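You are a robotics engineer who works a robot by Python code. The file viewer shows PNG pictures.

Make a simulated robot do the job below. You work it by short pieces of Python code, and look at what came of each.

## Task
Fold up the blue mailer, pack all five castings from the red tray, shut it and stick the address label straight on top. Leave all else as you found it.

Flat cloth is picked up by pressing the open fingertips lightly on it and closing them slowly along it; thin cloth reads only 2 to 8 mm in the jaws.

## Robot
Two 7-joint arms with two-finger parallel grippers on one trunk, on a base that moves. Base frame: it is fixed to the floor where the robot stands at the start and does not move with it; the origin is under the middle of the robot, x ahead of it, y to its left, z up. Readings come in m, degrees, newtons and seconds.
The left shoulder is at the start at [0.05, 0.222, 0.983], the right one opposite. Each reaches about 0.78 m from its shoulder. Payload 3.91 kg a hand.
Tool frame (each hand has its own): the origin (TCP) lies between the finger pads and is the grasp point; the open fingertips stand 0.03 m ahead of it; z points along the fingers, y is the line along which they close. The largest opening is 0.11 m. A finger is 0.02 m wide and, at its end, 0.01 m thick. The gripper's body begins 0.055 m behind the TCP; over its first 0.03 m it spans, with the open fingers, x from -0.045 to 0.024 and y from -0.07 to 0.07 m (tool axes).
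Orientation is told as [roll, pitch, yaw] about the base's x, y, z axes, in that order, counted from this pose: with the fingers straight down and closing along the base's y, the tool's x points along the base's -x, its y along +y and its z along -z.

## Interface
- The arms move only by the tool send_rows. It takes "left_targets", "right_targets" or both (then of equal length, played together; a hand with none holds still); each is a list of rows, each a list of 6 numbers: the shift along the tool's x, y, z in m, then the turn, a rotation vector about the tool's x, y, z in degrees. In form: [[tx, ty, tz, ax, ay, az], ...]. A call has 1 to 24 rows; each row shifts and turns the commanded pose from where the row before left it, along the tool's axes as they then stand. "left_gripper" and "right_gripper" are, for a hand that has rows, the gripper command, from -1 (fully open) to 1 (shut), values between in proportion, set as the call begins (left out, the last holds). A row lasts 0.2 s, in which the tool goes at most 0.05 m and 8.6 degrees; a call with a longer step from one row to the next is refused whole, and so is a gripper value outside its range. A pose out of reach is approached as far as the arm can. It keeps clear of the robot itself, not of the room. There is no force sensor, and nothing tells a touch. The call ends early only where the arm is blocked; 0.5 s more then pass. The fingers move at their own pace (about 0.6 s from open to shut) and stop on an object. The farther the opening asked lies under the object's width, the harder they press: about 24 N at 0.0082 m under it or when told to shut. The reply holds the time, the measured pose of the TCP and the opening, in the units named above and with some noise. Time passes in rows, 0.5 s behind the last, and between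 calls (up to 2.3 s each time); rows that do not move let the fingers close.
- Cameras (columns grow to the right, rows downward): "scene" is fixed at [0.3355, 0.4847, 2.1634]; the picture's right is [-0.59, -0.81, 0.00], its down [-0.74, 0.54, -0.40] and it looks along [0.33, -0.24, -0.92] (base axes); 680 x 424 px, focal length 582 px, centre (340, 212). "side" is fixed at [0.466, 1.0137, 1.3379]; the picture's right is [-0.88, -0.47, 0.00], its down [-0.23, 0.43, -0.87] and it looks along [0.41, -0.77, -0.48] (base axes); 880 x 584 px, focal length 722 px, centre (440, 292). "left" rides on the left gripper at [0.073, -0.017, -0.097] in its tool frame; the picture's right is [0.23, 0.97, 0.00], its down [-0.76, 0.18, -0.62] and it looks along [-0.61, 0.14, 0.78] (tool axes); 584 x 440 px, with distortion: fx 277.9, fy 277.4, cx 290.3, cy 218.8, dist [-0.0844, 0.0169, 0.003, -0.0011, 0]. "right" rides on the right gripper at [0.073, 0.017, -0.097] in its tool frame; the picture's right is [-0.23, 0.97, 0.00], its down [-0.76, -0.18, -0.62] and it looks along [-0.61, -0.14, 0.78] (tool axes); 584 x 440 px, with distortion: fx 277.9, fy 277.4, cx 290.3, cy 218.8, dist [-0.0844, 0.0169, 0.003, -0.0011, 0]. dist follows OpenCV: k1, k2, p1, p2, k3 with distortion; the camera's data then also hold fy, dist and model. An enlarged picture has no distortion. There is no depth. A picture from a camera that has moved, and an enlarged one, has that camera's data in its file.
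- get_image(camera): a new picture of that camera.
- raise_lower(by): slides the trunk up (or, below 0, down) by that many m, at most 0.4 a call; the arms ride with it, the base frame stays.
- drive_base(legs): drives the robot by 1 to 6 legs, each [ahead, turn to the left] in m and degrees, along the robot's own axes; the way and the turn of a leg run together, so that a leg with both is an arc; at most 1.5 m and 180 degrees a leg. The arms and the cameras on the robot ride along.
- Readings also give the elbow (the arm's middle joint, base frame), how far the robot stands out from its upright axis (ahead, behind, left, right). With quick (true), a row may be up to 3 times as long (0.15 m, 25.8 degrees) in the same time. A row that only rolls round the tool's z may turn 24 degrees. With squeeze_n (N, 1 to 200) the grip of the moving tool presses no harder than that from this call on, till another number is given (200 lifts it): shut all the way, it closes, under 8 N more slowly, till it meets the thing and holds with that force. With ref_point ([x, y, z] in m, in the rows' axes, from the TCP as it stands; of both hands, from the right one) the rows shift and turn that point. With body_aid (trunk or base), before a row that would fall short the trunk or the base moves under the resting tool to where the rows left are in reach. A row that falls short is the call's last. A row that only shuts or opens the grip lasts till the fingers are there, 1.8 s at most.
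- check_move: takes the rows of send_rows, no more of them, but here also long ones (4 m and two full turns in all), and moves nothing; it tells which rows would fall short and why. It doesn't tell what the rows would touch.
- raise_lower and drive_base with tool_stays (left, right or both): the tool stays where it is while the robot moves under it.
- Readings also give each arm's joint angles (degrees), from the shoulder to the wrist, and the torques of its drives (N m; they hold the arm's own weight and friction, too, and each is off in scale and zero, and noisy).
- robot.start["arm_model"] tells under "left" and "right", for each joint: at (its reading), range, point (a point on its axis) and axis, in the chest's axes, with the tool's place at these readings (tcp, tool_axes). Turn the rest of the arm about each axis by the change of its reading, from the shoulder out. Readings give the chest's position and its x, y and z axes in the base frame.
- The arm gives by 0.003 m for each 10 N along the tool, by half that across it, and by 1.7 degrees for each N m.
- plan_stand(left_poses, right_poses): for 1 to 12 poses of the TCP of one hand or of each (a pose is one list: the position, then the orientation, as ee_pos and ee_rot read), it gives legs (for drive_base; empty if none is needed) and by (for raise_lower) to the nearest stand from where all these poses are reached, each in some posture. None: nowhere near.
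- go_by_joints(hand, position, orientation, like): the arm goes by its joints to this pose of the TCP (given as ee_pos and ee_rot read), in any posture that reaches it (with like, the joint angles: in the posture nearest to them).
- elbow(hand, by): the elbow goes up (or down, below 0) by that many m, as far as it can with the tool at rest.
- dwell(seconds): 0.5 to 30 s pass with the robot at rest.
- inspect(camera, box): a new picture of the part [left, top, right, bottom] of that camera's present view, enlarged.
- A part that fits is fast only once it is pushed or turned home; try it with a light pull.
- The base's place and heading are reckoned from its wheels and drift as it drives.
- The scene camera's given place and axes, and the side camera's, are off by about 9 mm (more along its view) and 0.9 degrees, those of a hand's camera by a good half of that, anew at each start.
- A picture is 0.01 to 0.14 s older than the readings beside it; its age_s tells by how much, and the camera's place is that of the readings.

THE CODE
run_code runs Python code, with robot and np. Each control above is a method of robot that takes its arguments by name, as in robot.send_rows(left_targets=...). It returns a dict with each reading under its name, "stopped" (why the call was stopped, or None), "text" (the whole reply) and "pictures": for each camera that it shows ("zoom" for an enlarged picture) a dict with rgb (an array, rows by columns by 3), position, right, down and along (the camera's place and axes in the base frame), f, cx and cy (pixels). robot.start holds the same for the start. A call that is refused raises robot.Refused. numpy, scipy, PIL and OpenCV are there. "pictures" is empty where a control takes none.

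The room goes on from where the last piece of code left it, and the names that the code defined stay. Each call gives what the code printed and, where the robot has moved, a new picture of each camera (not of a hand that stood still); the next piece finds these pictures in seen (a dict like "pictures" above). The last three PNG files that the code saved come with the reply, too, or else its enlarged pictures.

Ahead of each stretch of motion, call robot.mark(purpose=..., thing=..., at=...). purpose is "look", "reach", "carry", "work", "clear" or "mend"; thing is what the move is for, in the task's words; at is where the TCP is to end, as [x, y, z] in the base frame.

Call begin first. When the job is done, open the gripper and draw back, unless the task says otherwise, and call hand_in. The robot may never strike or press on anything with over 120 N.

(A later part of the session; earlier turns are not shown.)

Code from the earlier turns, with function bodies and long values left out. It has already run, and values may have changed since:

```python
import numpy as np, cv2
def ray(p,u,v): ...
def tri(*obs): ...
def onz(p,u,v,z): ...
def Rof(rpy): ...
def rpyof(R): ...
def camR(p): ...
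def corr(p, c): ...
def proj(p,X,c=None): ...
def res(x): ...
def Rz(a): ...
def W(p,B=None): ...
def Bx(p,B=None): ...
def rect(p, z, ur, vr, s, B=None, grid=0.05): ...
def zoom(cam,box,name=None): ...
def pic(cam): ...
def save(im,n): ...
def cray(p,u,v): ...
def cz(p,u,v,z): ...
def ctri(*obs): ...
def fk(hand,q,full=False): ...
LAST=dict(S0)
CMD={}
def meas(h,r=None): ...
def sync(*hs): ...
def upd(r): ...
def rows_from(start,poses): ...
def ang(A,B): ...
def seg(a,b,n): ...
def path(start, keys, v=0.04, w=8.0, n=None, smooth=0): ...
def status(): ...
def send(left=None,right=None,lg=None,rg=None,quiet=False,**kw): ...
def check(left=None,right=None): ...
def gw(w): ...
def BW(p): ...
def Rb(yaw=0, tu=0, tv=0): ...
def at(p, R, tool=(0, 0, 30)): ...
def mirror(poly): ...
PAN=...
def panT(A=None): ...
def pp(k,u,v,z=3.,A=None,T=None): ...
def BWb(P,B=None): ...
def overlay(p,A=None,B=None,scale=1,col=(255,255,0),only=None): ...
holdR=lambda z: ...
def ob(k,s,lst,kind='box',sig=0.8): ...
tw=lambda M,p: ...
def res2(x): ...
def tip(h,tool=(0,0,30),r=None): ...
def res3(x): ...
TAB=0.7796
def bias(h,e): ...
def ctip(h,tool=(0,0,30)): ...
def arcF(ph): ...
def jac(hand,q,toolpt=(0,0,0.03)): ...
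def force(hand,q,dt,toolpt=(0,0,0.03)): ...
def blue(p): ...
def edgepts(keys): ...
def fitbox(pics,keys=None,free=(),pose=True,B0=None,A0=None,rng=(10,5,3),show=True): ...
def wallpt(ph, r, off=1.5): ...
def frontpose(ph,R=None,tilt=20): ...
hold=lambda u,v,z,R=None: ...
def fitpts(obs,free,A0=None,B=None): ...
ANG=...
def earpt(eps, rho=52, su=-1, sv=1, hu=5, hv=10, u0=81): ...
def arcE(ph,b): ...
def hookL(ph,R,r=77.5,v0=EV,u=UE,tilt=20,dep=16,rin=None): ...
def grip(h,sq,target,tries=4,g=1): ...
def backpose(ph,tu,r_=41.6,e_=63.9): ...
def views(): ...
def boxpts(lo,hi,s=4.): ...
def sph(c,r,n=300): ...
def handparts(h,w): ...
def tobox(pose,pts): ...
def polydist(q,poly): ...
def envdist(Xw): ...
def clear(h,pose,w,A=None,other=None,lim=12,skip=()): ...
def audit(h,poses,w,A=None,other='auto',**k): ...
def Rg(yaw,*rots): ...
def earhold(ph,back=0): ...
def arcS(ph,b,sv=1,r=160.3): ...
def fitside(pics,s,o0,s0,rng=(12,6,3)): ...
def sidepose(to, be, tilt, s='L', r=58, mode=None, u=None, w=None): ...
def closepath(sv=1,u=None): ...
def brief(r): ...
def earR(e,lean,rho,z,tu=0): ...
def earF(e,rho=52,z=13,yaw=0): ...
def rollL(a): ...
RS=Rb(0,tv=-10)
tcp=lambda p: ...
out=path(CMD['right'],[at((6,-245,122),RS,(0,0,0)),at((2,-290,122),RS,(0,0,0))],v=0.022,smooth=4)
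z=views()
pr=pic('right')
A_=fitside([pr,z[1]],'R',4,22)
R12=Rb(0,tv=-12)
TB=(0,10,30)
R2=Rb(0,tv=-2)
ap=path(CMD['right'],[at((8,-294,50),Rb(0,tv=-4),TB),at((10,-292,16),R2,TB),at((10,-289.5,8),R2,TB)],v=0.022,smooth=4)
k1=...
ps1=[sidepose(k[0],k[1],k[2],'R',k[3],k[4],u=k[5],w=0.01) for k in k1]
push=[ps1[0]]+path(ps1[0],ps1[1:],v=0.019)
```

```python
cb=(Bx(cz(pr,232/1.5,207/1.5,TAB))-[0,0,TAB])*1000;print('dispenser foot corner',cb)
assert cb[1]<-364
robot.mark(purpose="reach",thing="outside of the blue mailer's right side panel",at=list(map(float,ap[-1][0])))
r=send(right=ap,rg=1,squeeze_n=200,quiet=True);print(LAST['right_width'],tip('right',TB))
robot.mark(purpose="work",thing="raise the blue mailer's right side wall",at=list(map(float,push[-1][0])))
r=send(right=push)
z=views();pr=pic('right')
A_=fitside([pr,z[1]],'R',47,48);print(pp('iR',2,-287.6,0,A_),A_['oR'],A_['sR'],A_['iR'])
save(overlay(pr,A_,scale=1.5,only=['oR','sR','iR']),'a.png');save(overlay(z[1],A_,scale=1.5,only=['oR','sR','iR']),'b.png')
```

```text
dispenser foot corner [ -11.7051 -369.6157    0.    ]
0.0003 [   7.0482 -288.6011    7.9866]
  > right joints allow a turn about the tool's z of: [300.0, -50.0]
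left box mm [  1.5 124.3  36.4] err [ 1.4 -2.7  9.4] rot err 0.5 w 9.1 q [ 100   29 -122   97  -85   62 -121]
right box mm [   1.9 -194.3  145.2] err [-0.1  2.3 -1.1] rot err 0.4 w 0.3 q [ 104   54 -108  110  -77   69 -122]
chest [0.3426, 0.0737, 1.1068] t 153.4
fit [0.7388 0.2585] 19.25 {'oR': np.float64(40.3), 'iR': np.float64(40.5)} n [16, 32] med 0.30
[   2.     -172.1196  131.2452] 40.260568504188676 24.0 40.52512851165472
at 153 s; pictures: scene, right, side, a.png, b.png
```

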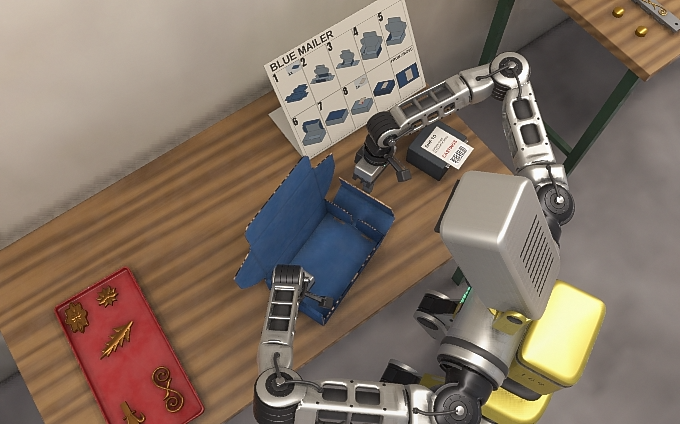

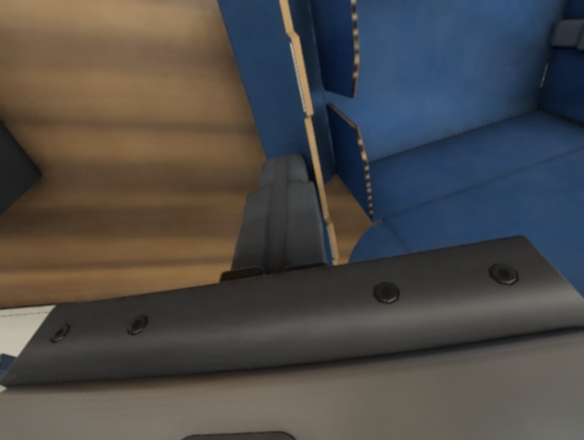

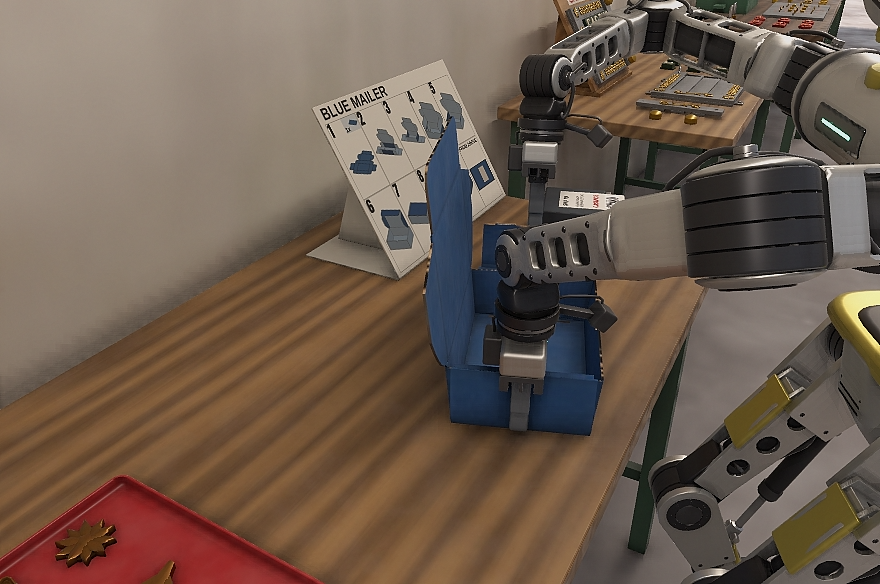

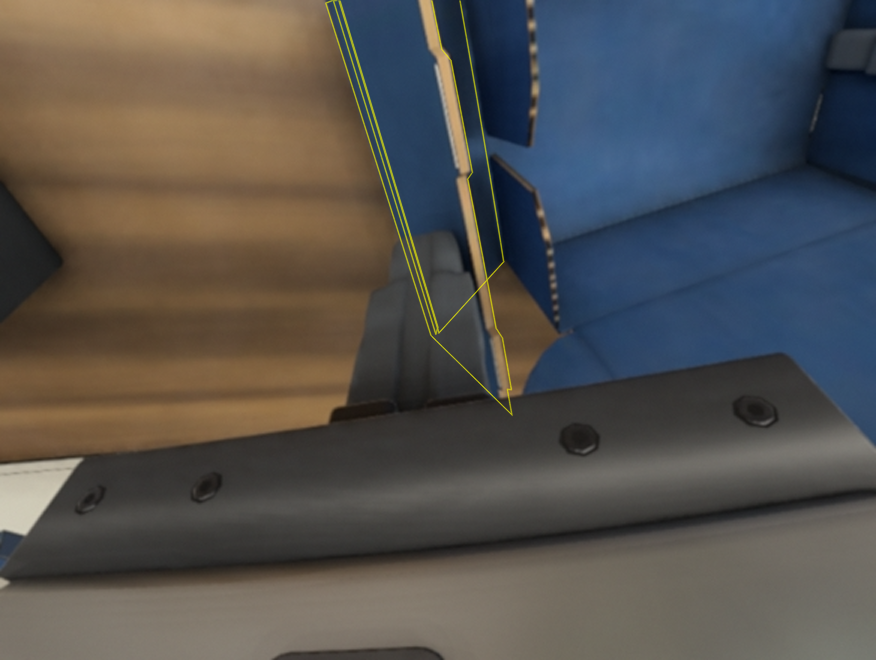

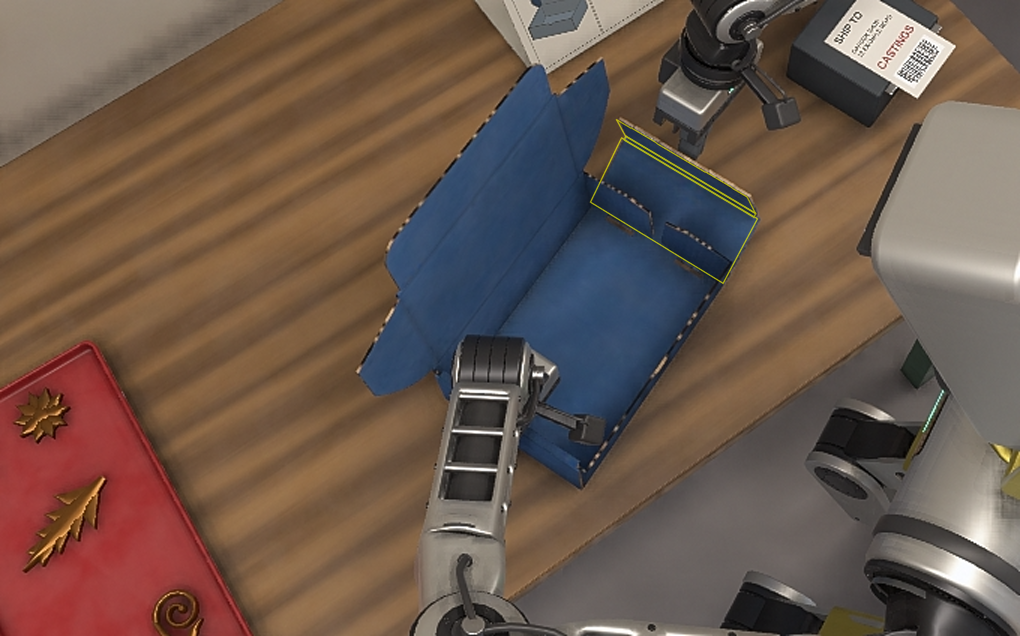

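```python
k2=[(55,60,12,57),(67,58,10,57),(80,58,7,57),(90,63,3,58),(91,78,0,60),(90,92,0,60),(90,106,0,60),(90,118,0,60)]
ps2=[sidepose(k[0],k[1],k[2],'R',k[3]) for k in k2]
print(tcp(CMD['right']),[tcp(p)[1:] for p in ps2])
audit('right',ps2,60,[dict(ANG,oR=k[0],sR=k[1]/2,iR=k[1]/2) for k in k2],lim=10)
roll=[ps2[0]]+path(ps2[0],ps2[1:],v=0.017)
print(len(roll))
robot.mark(purpose="work",thing="roll the blue mailer's right inner wall over the ears",at=list(map(float,roll[-1][0])))
r=send(right=roll,rg=gw(60))
z=views();pr=pic('right')
A_=fitside([pr,z[1]],'R',90,118);print(pp('iR',2,-287.6,0,A_),A_['oR'],A_['sR'],A_['iR'])
save(overlay(pr,A_,scale=1.5,only=['oR','sR','iR']),'a.png');save(overlay(z[1],A_,scale=1.5,only=['oR','sR','iR']),'b.png');save(z[0]['rgb'],'c.png')
```

```text
[   2.  -196.6  146.3] [array([-196.9,  142.5]), array([-172.3,  147.6]), array([-143.2,  146.8]), array([-117.4,  139.5]), array([-106.4,  127.1]), array([-106. ,  114.2]), array([-106.9,  102.3]), array([-110. ,   92.5])]
  right 0 f+/iR:0
  right 1 f+/iR:0
  right 2 f+/iR:0
  right 3 f+/iR:0
  right 4 f+/iR:0
  right 5 f+/iR:0 f-/oR:8 f-/sR:8
  right 6 f+/iR:0 f-/eBR:8 f-/eFR:8 f-/oR:8 f-/sR:9
  right 7 f+/iR:0 f-/eFR:10
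9
  > right joints allow a turn about the tool's z of: [290.0, -60.0]
left box mm [  1.5 124.4  36.4] err [ 1.5 -2.6  9.4] rot err 0.4 w 9.1 q [  99   29 -123   96  -84   61 -121]
right box mm [   0.5 -109.   111.1] err [-1.5  1.  18.6] rot err 0.9 w 59.4 q [ 102   29 -111  101  -83   73 -105]
chest [0.3401, 0.0727, 1.1107] t 155.4
fit [0.7388 0.2585] 19.25 {'oR': np.float64(89.1), 'iR': np.float64(119.0)} n [3] med 0.02
[   2.     -118.1586    7.9246] 89.13767079944333 59.0 119.03297698897912
at 156 s; pictures: scene, right, side, a.png, b.png, c.png
```

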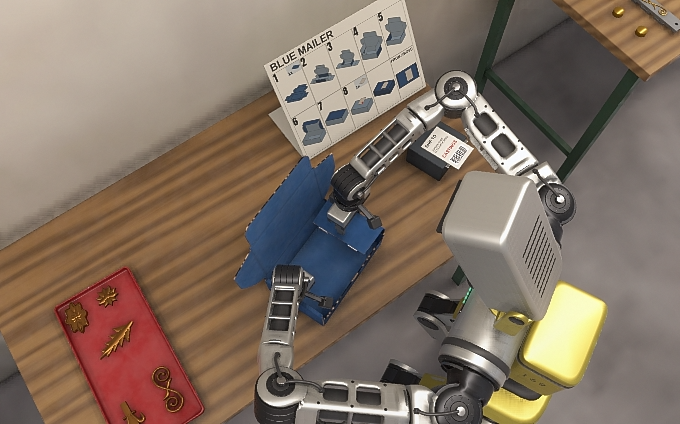

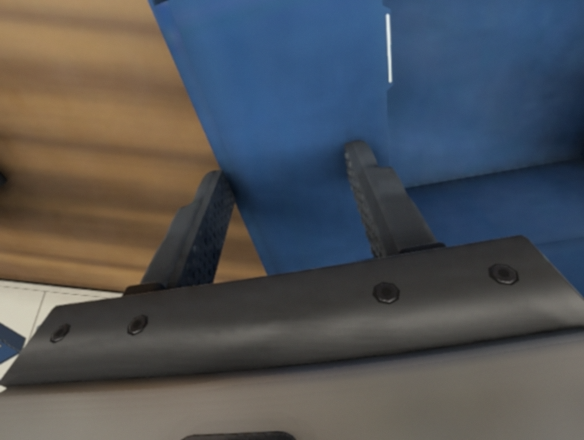

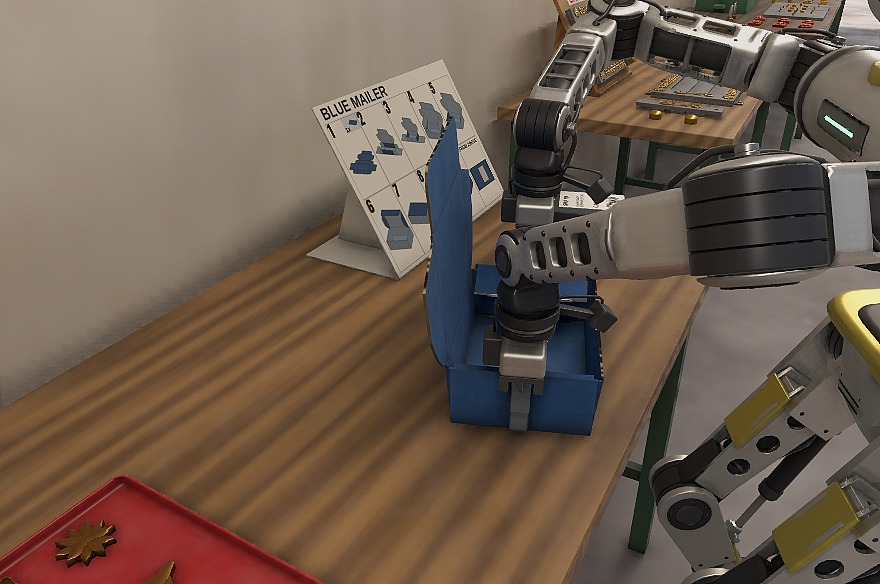

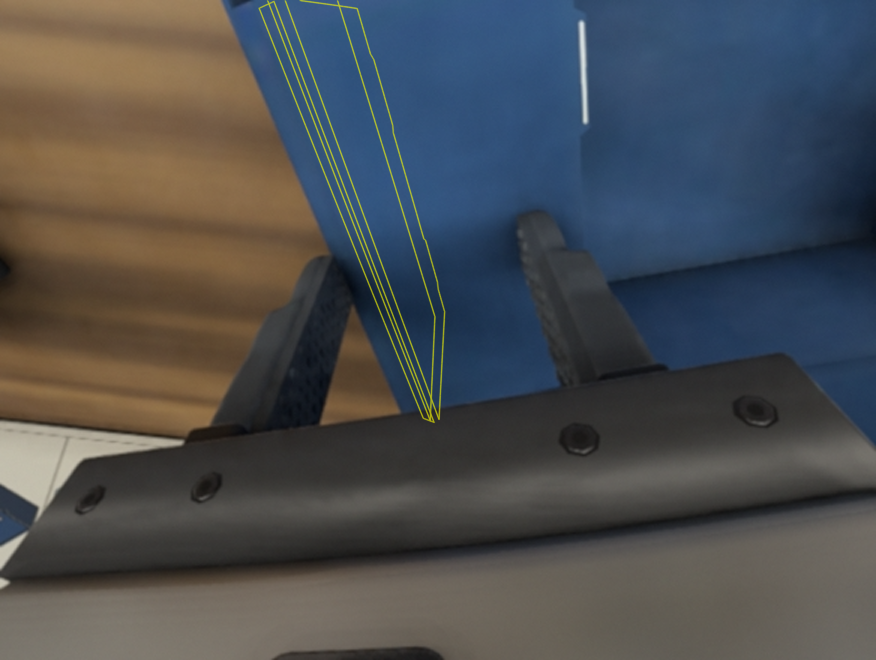

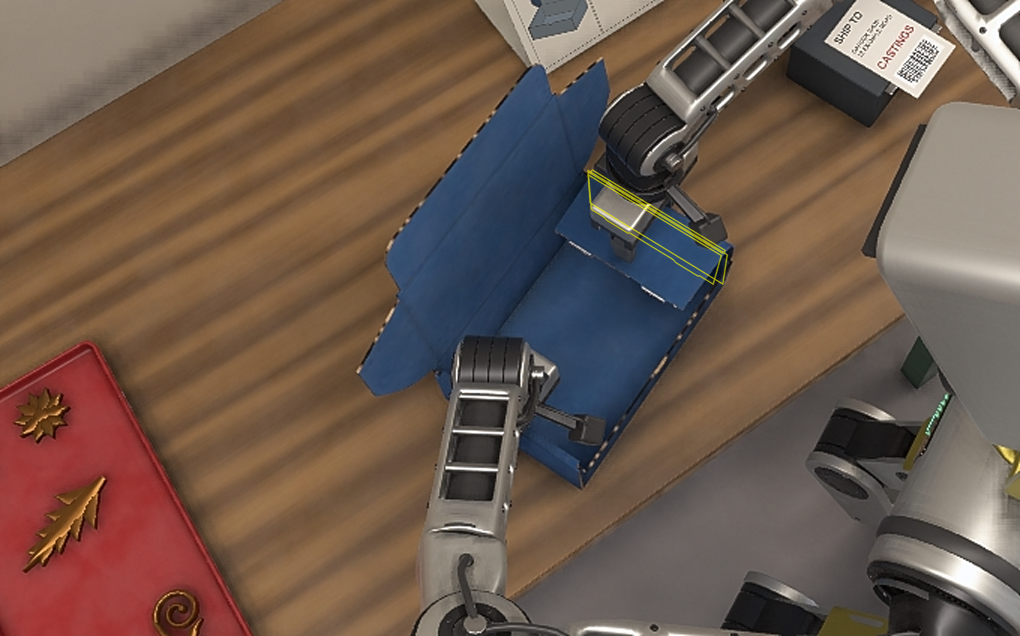

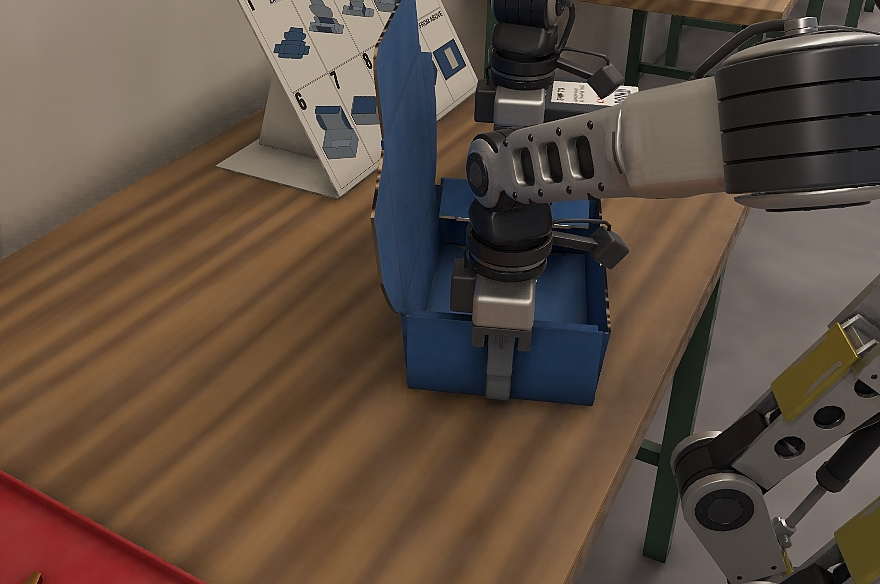

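```python
z1=zoom('right',[130,80,430,305],'a.png')
z2=zoom('scene',[320,180,400,260],'b.png')
print(tip('right',(0,-30,30)),tip('right',(0,30,30)))
for to,be in((80,105),(84,100)):
    A=dict(ANG,oR=to,sR=be/2,iR=be/2)
A_=fitpts([(pr,(388,12),'iR',(-57,-290.8,0)),(pr,(391,82),'iR',(-29,-290.8,0))],['oR','iR'],A0=dict(ANG,oR=82,sR=55,iR=50))
save(overlay(pr,A_,scale=1.5,only=['oR','sR','iR']),'c.png')
print(pp('sR',0,-209,0,A_),pp('oR',0,-206,0,A_),pp('iR',0,-287.6,0,A_))
```

```text
[   0.5795 -139.2722   81.4169] [  0.9515 -79.2767  80.7886]
{'oR': 86.6, 'iR': 51.8} res mm [-0.   0.1  0.  -0. ]
[   0.     -130.4964   83.1025] [   0.     -133.4151   79.9764] [  0.     -53.3268  67.7131]
at 156 s; pictures: a.png, b.png, c.png
```

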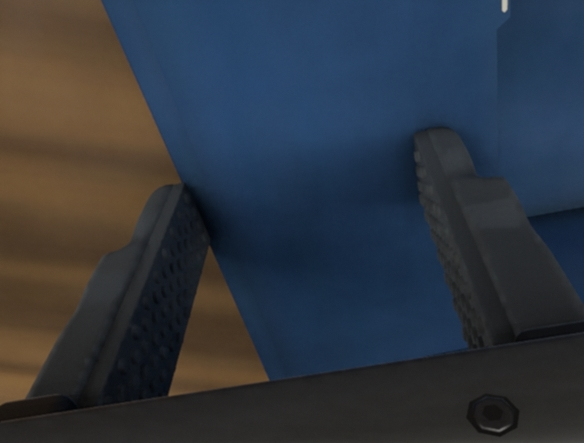

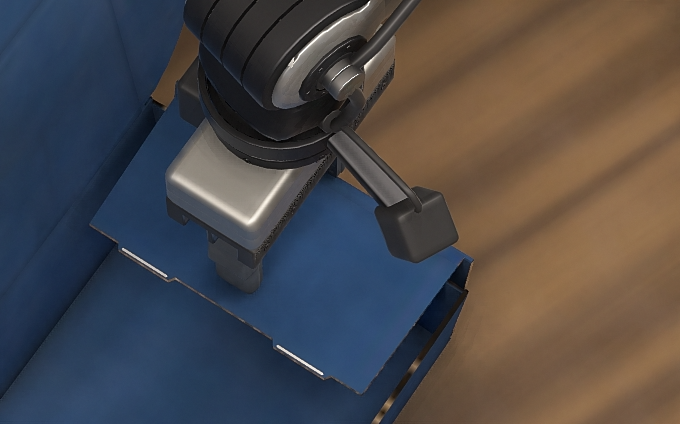

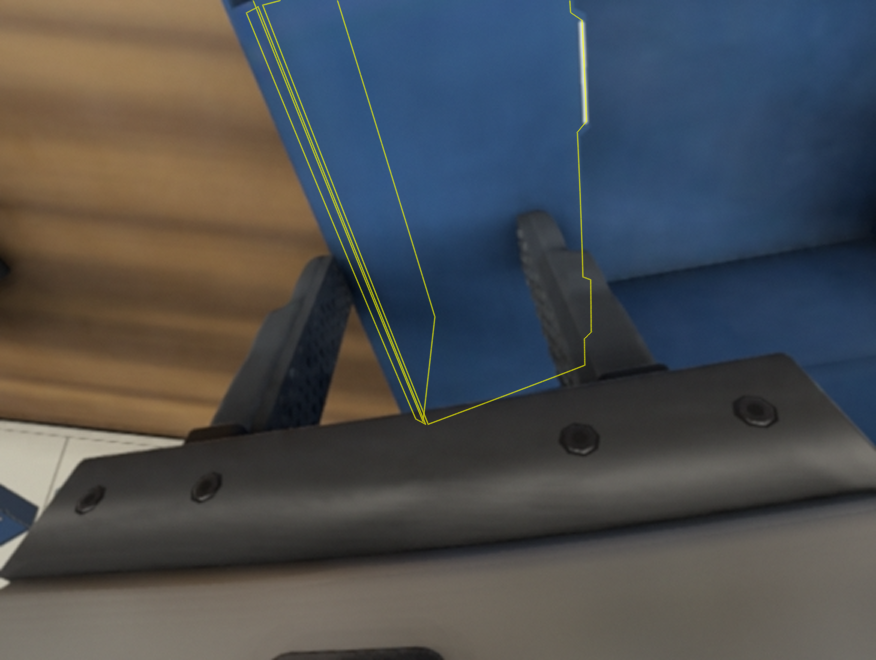

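```python
R0=Rb(0)
robot.mark(purpose="mend",thing="outer finger that landed on the blue mailer's right wall",at=list(map(float,at((2,-110,85),R0)[0])))
r=send(right=[at((2,-110,76),R0),at((2,-110,85),R0)],quiet=True);print(tip('right'))
pr=pic('right');save(pr['rgb'],'a.png')
robot.mark(purpose="work",thing="roll the blue mailer's right inner wall over the ears",at=list(map(float,at((2,-115,58),R0)[0])))
r=send(right=[at((2,-115.5,85),R0),at((2,-116,79),R0),at((2,-116,72),R0)],rg=gw(78))
print(tip('right'))
z1=zoom('right',[130,80,430,305],'b.png')
```

```text
[   2.6504 -110.7499   84.4002]
  > right joints allow a turn about the tool's z of: [290.0, -60.0]
left box mm [  1.5 124.4  36.4] err [ 1.5 -2.6  9.4] rot err 0.4 w 9.0 q [  99   29 -123   97  -85   61 -121]
right box mm [   1.1 -114.8  103.4] err [-0.9  1.2  1.4] rot err 0.8 w 78.6 q [ 101   31 -111  103  -84   72 -106]
chest [0.3421, 0.0731, 1.1098] t 157.4
[   1.3304 -114.4741   73.4024]
at 157 s; pictures: scene, right, side, a.png, b.png
```

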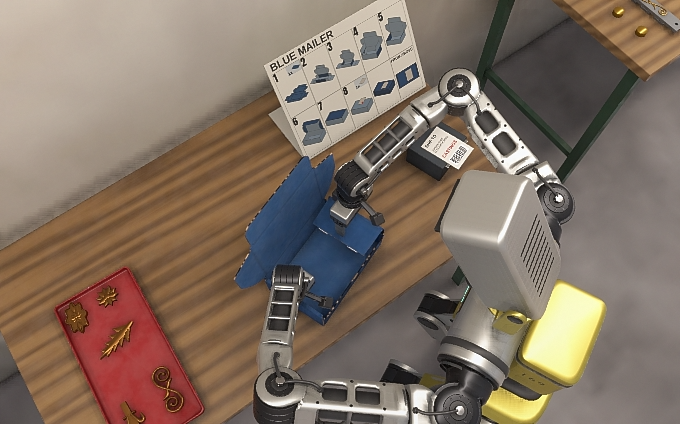

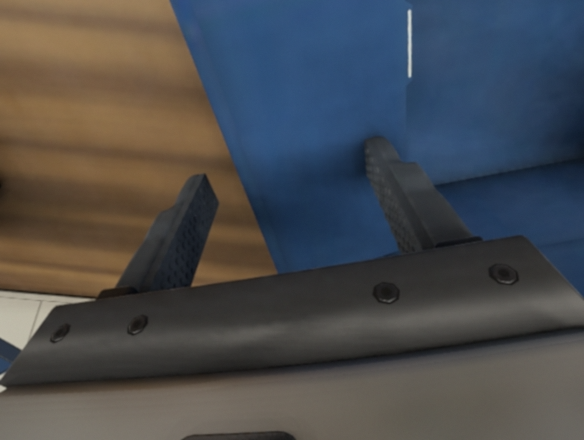

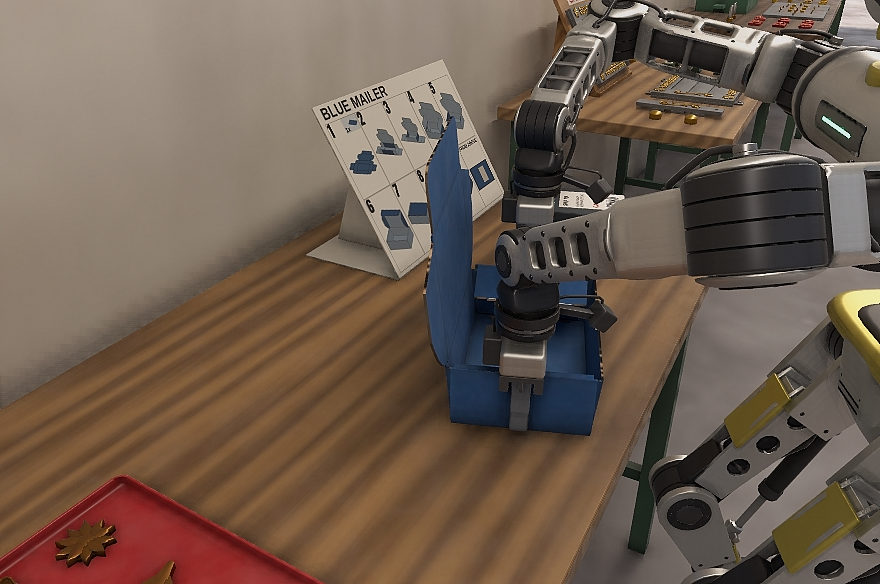

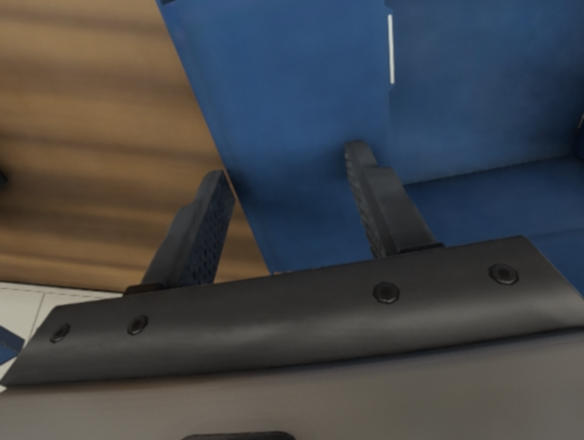

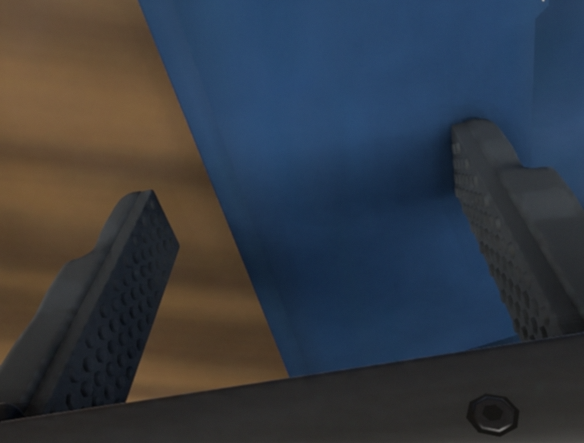

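```python
dn=[at((2,v,z),R0) for v,z in((-115,62),(-114.5,51),(-114.5,40),(-115,29),(-115.3,19),(-115.5,11.5))]
robot.mark(purpose="work",thing="roll the blue mailer's right inner wall down",at=list(map(float,dn[-1][0])))
r=send(right=dn,rg=gw(36))
print(tip('right'))
z=views();pr=pic('right');save(z[0]['rgb'],'c.png')
z2=zoom('scene',[320,180,400,260],'b.png')
```

```text
> right joints allow a turn about the tool's z of: [280.0, -60.0]
left box mm [  1.5 124.   36.4] err [ 1.5 -2.9  9.4] rot err 0.4 w 9.0 q [  99   29 -123   96  -85   61 -121]
right box mm [   2.5 -116.    40.1] err [ 0.5 -0.5 -1.4] rot err 0.2 w 35.7 q [  94   28 -115   99  -90   66 -105]
chest [0.3425, 0.0743, 1.1117] t 159.0
[   2.545  -116.0081   10.1   ]
at 159 s; pictures: scene, right, side, c.png, b.png
```

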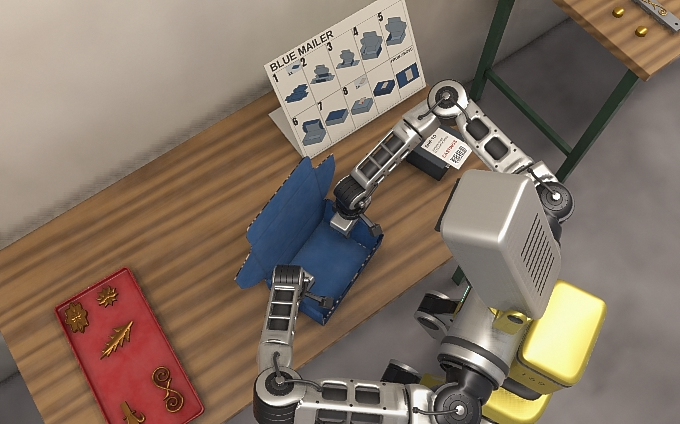

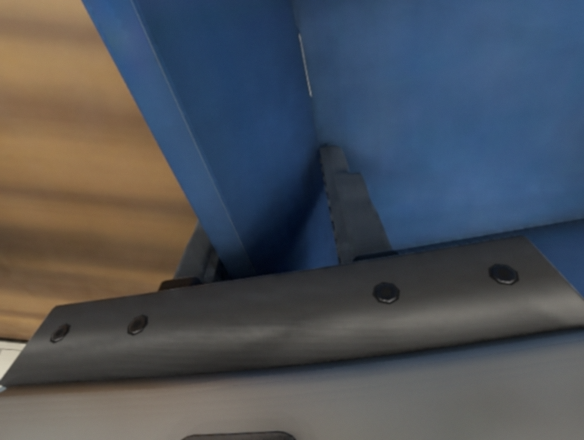

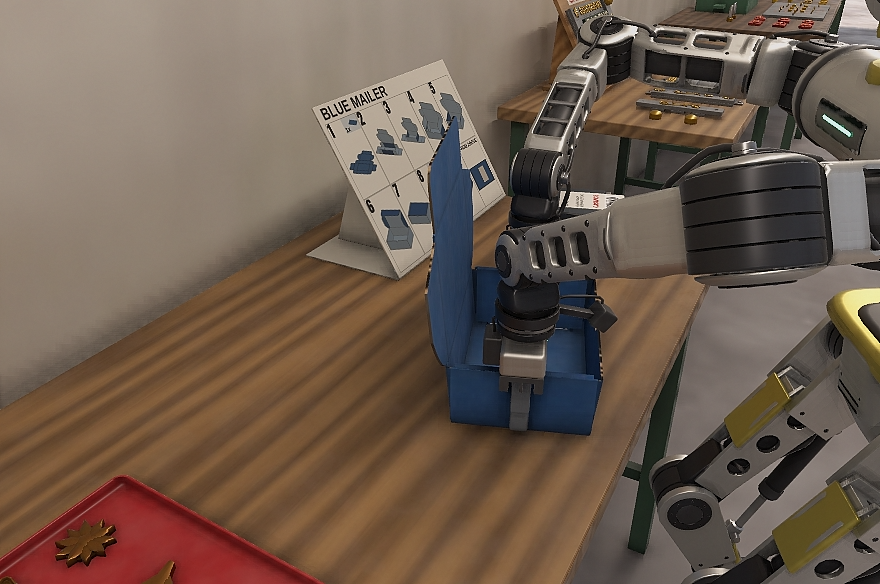

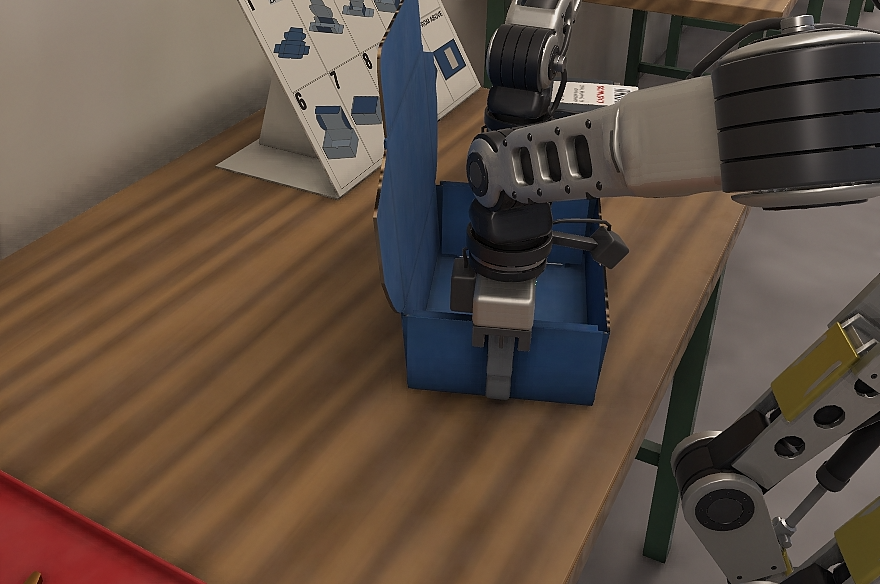

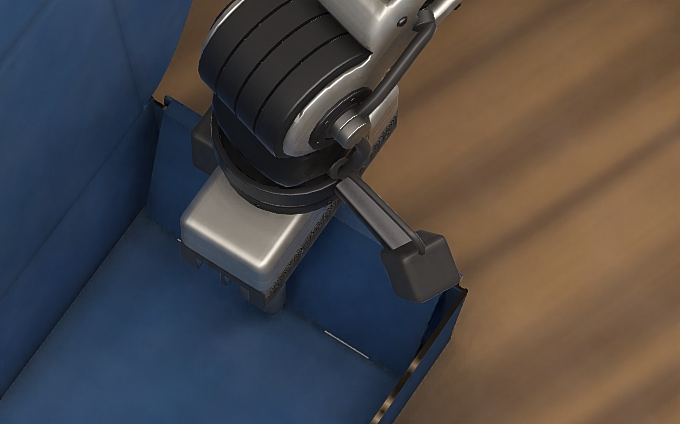

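```python
pin=[at((2,v,z),R0) for v,z in((-121.5,11.5),(-124.3,11.5),(-124.3,11.5))]
robot.mark(purpose="work",thing="press the blue mailer's right inner wall out against the ears",at=list(map(float,pin[-1][0])))
r=send(right=pin,rg=1,squeeze_n=200)
print(tip('right'))
z1=zoom('right',[150,0,450,225],'a.png')
z2=zoom('scene',[320,180,400,260],'b.png')
```

```text
> right joints allow a turn about the tool's z of: [280.0, -60.0]
left box mm [  1.2 124.6  35.6] err [ 1.2 -2.4  8.6] rot err 0.5 w 9.1 q [  99   29 -123   96  -85   61 -121]
right box mm [   2.  -124.7   41.9] err [-0.  -0.4  0.4] rot err 0.3 w 9.0 q [  95   30 -116  100  -90   66 -106]
chest [0.3425, 0.0741, 1.1117] t 159.7
[   2.0938 -124.73     11.9002]
at 160 s; pictures: scene, right, side, a.png, b.png
```

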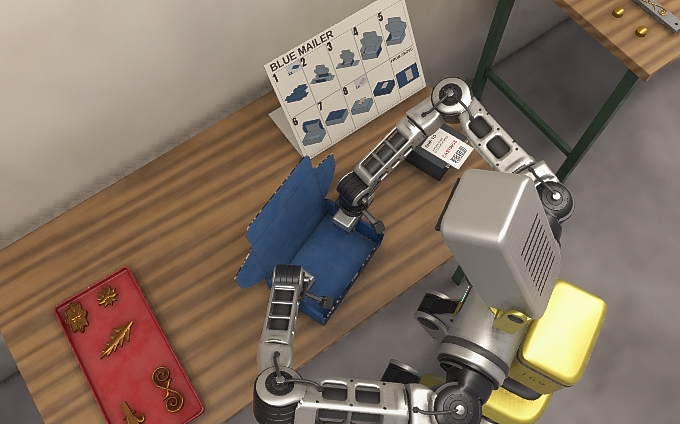

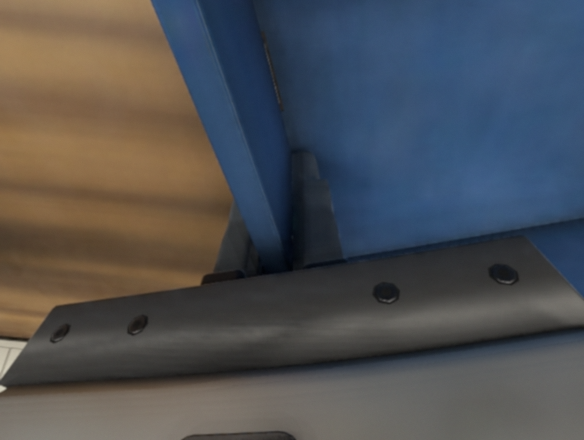

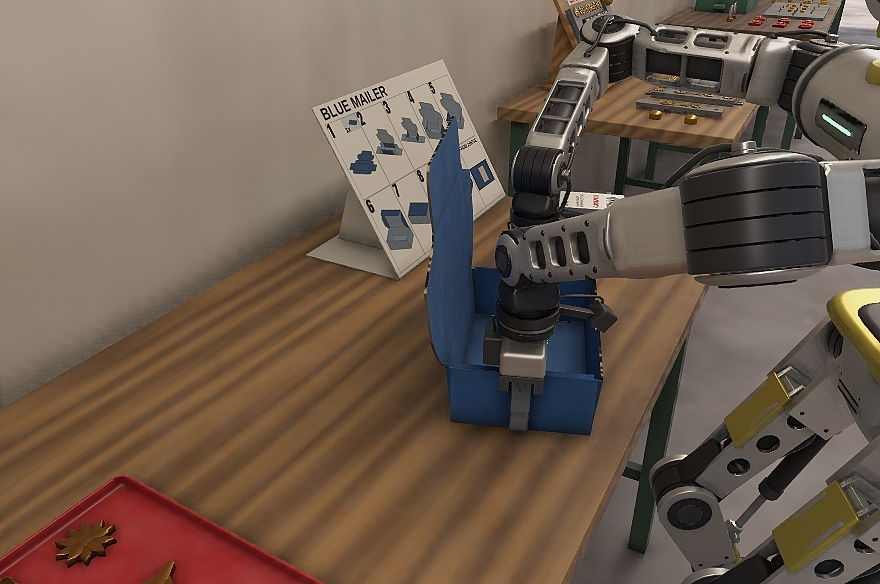

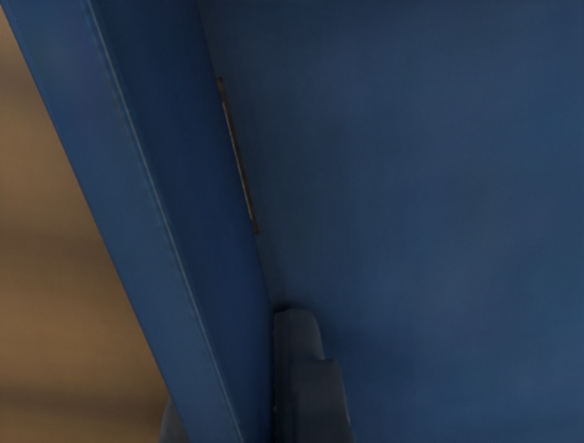

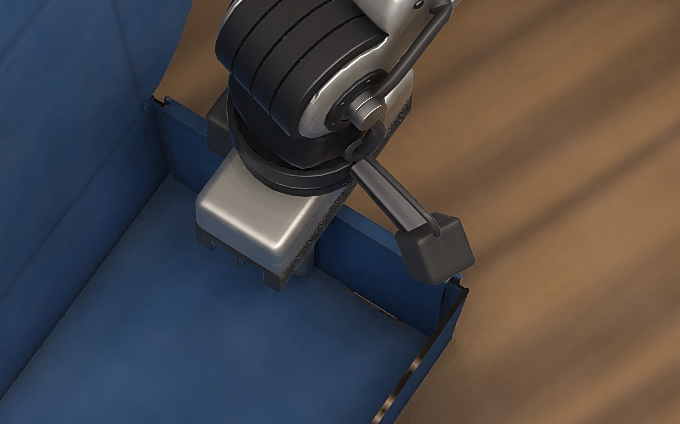

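```python
pd=[at((2,-124.5,z),R0) for z in (7,3,0,0)]
robot.mark(purpose="work",thing="press the blue mailer's right wall down so its tabs seat",at=list(map(float,pd[-1][0])))
r=send(right=pd,rg=1,squeeze_n=14)
print(tip('right'))
z1=zoom('right',[200,10,350,122],'a.png')
z1=zoom('left',[230,30,380,142],'b.png')
z2=zoom('scene',[320,180,400,260],'c.png')
```

```text
> right joints allow a turn about the tool's z of: [270.0, -60.0]
left box mm [  1.3 124.7  35.6] err [ 1.2 -2.3  8.6] rot err 0.5 w 9.0 q [  99   29 -123   96  -85   61 -121]
right box mm [   1.6 -125.5   39.5] err [-0.4 -1.   9.5] rot err 0.6 w 9.5 q [  94   30 -116  100  -91   66 -106]
chest [0.342, 0.0736, 1.1123] t 160.6
[   1.8924 -125.5572    9.5013]
at 161 s; pictures: scene, side, a.png, b.png, c.png
```

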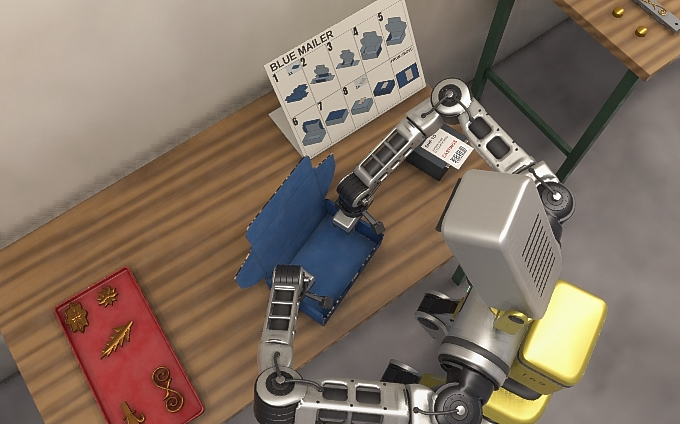

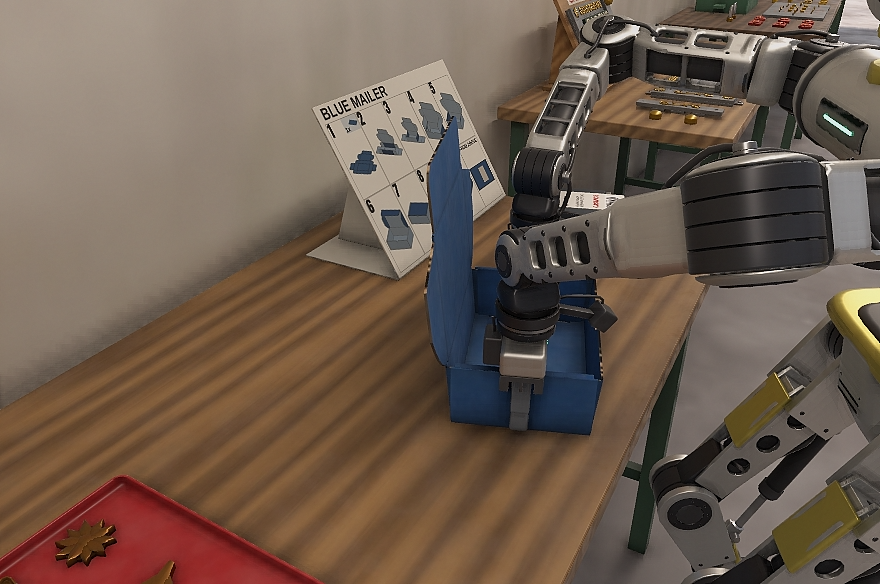

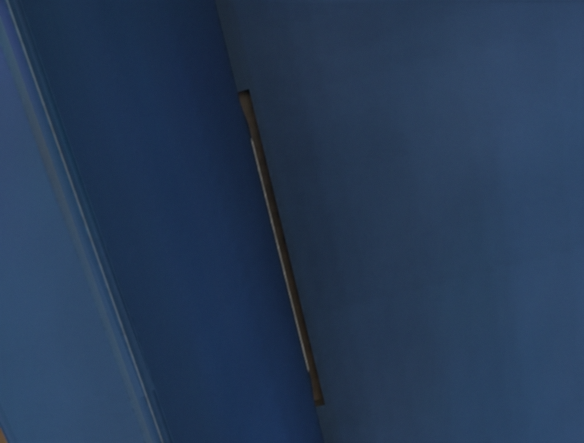

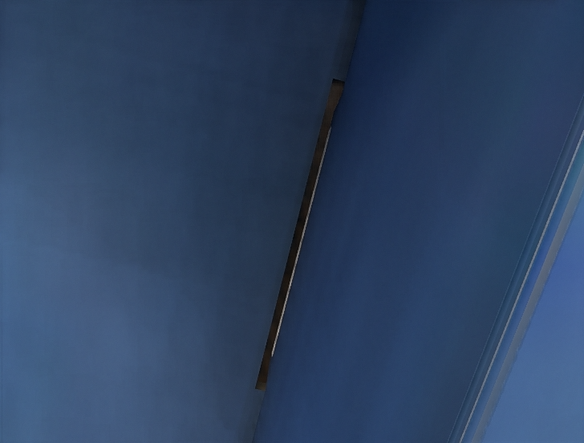

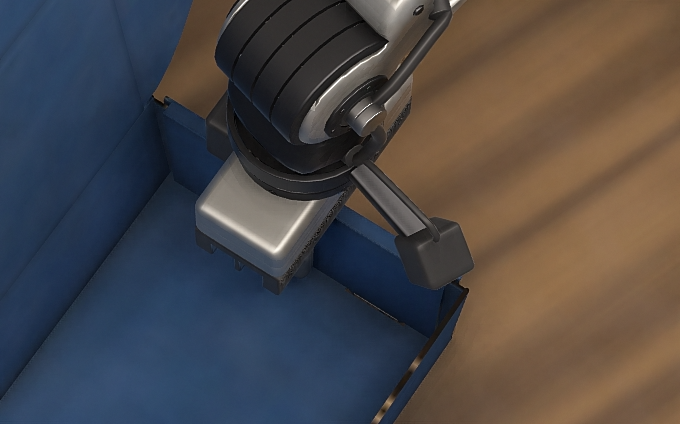

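```python
Lu=(CMD['left'][0]+[0,0,0.0095],CMD['left'][1]);Ru=(CMD['right'][0]+[0,0,0.0098],CMD['right'][1])
robot.mark(purpose="clear",thing="side walls of the blue mailer",at=list(map(float,Ru[0]+[0,0,0.012])))
r=send(left=[Lu],right=[Ru],quiet=True)
up=lambda p,dz:(p[0]+[0,0,dz],p[1])
r=send(left=[up(Lu,0.002),up(Lu,0.012)],right=[up(Ru,0.002),up(Ru,0.012)],lg=gw(34),rg=gw(34),squeeze_n=200)
print(r['text'])
z1=zoom('right',[170,0,410,180],'a.png')
z1=zoom('left',[190,20,430,200],'b.png')
z2=zoom('scene',[270,180,410,330],'c.png')
```

```text
> left joints allow a turn about the tool's z of: [50.0, -300.0] | right joints allow a turn about the tool's z of: [280.0, -60.0]
left box mm [ -0.9 127.5  46.9] err [-0.9  0.6 -1.6] rot err 0.3 w 33.8 q [ 100   30 -122   98  -84   62 -121]
right box mm [   2.2 -123.6   51.9] err [0.2 0.9 0.1] rot err 0.1 w 34.2 q [  96   30 -114  101  -89   68 -106]
chest [0.3451, 0.0736, 1.1127] t 163.6
clock: 163.6
left_ee_pos: [0.6959, 0.3786, 0.8265]
left_ee_rot: [0.2, 0.2, 19.6]
left_width: 0.0338
left_joint angles: [100.1, 30.1, -122.1, 97.7, -83.9, 62.5, -120.6]
left_joint torques: [14.29, -0.67, 5.68, -0.92, -0.05, -0.05, 0.04]
left_elbow: [0.4877, 0.5279, 1.1481]
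right_ee_pos: [0.7816, 0.1425, 0.8315]
right_ee_rot: [0.1, 0.0, 19.2]
right_width: 0.0342
right_joint angles: [95.6, 30.3, -114.5, 100.9, -89.1, 67.7, -106.2]
right_joint torques: [13.1, -0.57, 6.24, -0.06, -0.17, -0.05, 0.03]
right_elbow: [0.7789, -0.126, 1.1309]
left joints allow a turn about the tool's z of: [50.0, -300.0]
right joints allow a turn about the tool's z of: [280.0, -60.0]
trunk travel left (down, up): [-0.353, 0.129]
robot x, y, heading: [0.3439, 0.068, 23.9]
stands out: [0.491, 0.293, 0.428, 0.425]
chest position: [0.3451, 0.0736, 1.1127]
chest axes: [[0.9155, 0.4022, 0.0], [-0.4022, 0.9155, 0.0], [0.0, 0.0, 1.0]]
at 164 s; pictures: scene, right, left, side, a.png, b.png, c.png
```

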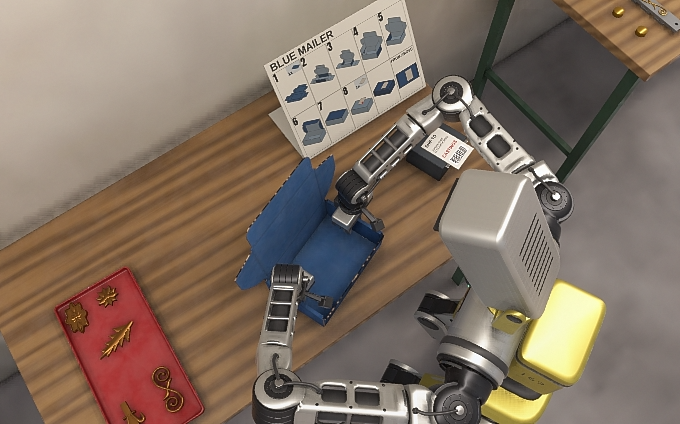

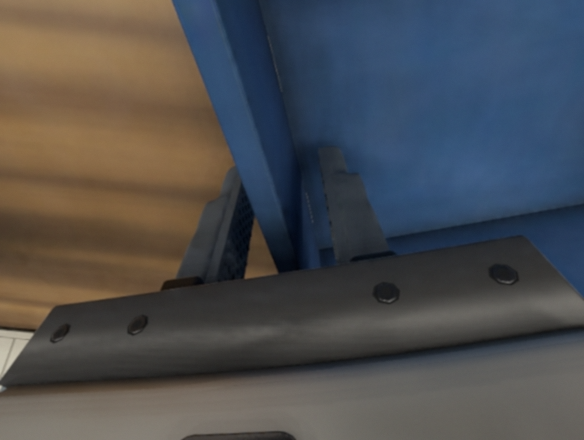

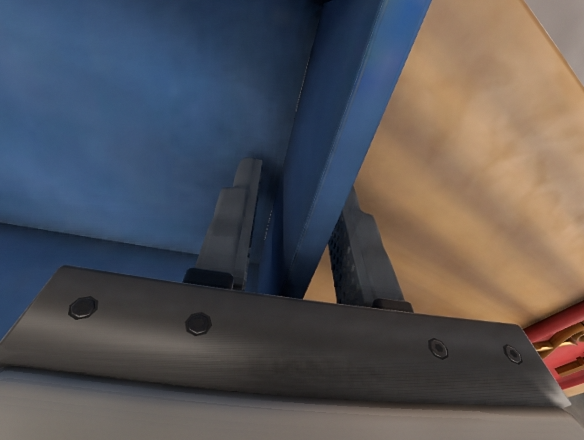

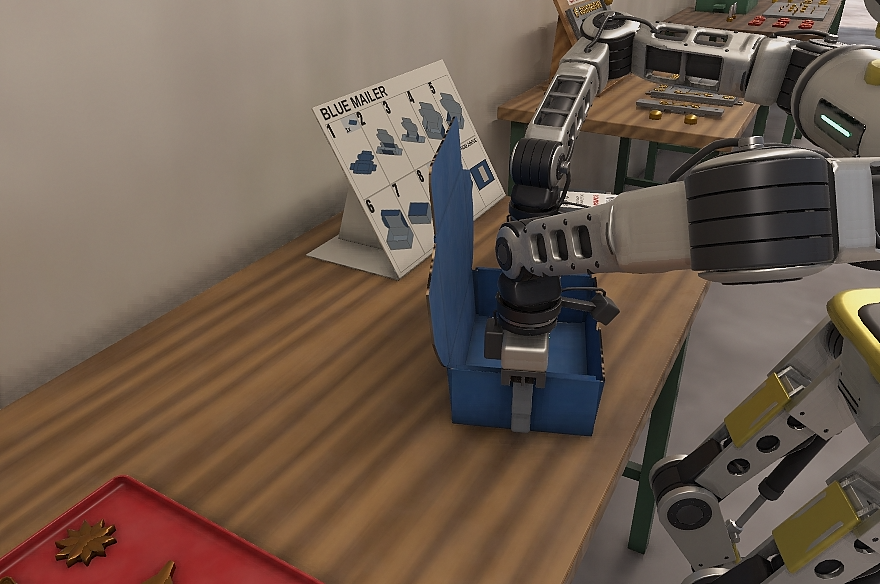

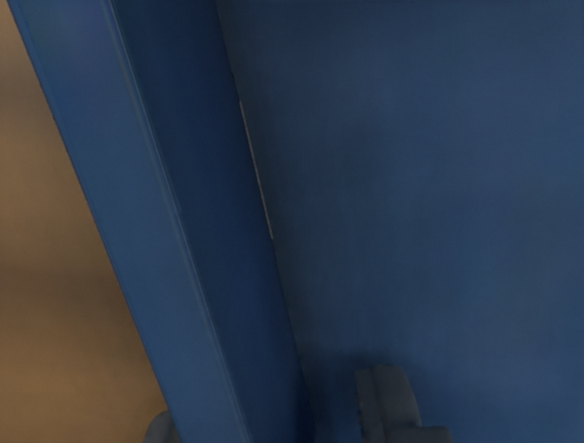

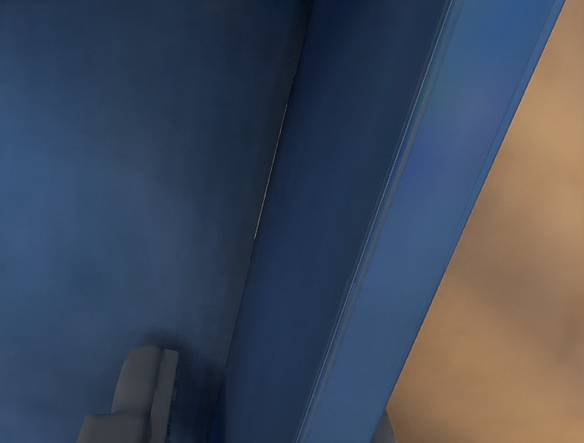

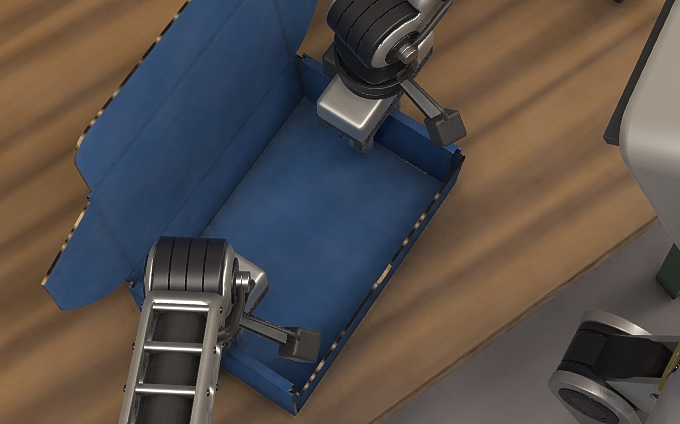

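```python
z1=zoom('right',[260,160,360,235],None);z2=zoom('left',[220,185,320,260],None)
save(np.hstack([np.clip(z1['rgb']*1.8,0,255).astype(np.uint8),np.clip(z2['rgb']*1.8,0,255).astype(np.uint8)]),'a.png')
zs=zoom('scene',[45,255,215,424],'b.png')
print(zs['rgb'].shape,zs['f'],zs['cx'],zs['cy'])
zt=zoom('side',[0,460,240,584],'c.png')
for k in('dL','tuck','lid','F','eFL','iL','B'): print(k,PAN[k])
```

```text
(424, 680, 3) 1461.3 853.0 -107.9
dL ('lid', (0, 116.5), (1, 0, 0), [(161, 116.5), (163.5, 130), (171, 144), (185, 159), (205, 173), (230, 185), (287, 185), (310, 116.5)])
tuck ('lid', (317, 0), (0, -1, 0), [(317, 112), (370, 112), (381, 108), (387, 101), (389, 92), (389, -92), (387, -101), (381, -108), (370, -112), (317, -112)])
lid ('B', (159, 0), (0, -1, 0), [(159, 116.5), (317.5, 116.5), (317.5, -116.5), (159, -116.5)])
F ('base', (-81.0, 0), (0, 1, 0), [(-81.0, 124.5), (-159, 124.5), (np.float64(-159.0), np.float64(10.5)), (np.float64(-152.82825485092903), np.float64(8.494678440936948)), (np.float64(-149.0139065789009), np.float64(3.2446784409369482)), (np.float64(-149.0139065789009), np.float64(-3.244678440936947)), (np.float64(-152.82825485092903), np.float64(-8.494678440936948)), (np.float64(-159.0), np.float64(-10.5)), (-159, -124.5), (-81.0, -124.5)])
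eFL ('F', (0, 124.5), (1, 0, 0), [(-85, 124.5), (-85, 199), (-88, 202), (-141, 202), (-153, 178), (-157, 124.5)])
iL ('sL', (0, 212), (1, 0, 0), [(78.5, 212), (75.2, 287.6), (59, 287.6), (56.5, 290.8), (29.5, 290.8), (27, 287.6), (-27, 287.6), (-29.5, 290.8), (-56.5, 290.8), (-59, 287.6), (-75.2, 287.6), (-78.5, 212)])
B ('base', (81.0, 0), (0, -1, 0), [(81.0, 124.5), (159, 124.5), (159, -124.5), (81.0, -124.5)])
at 164 s; pictures: a.png, b.png, c.png
```

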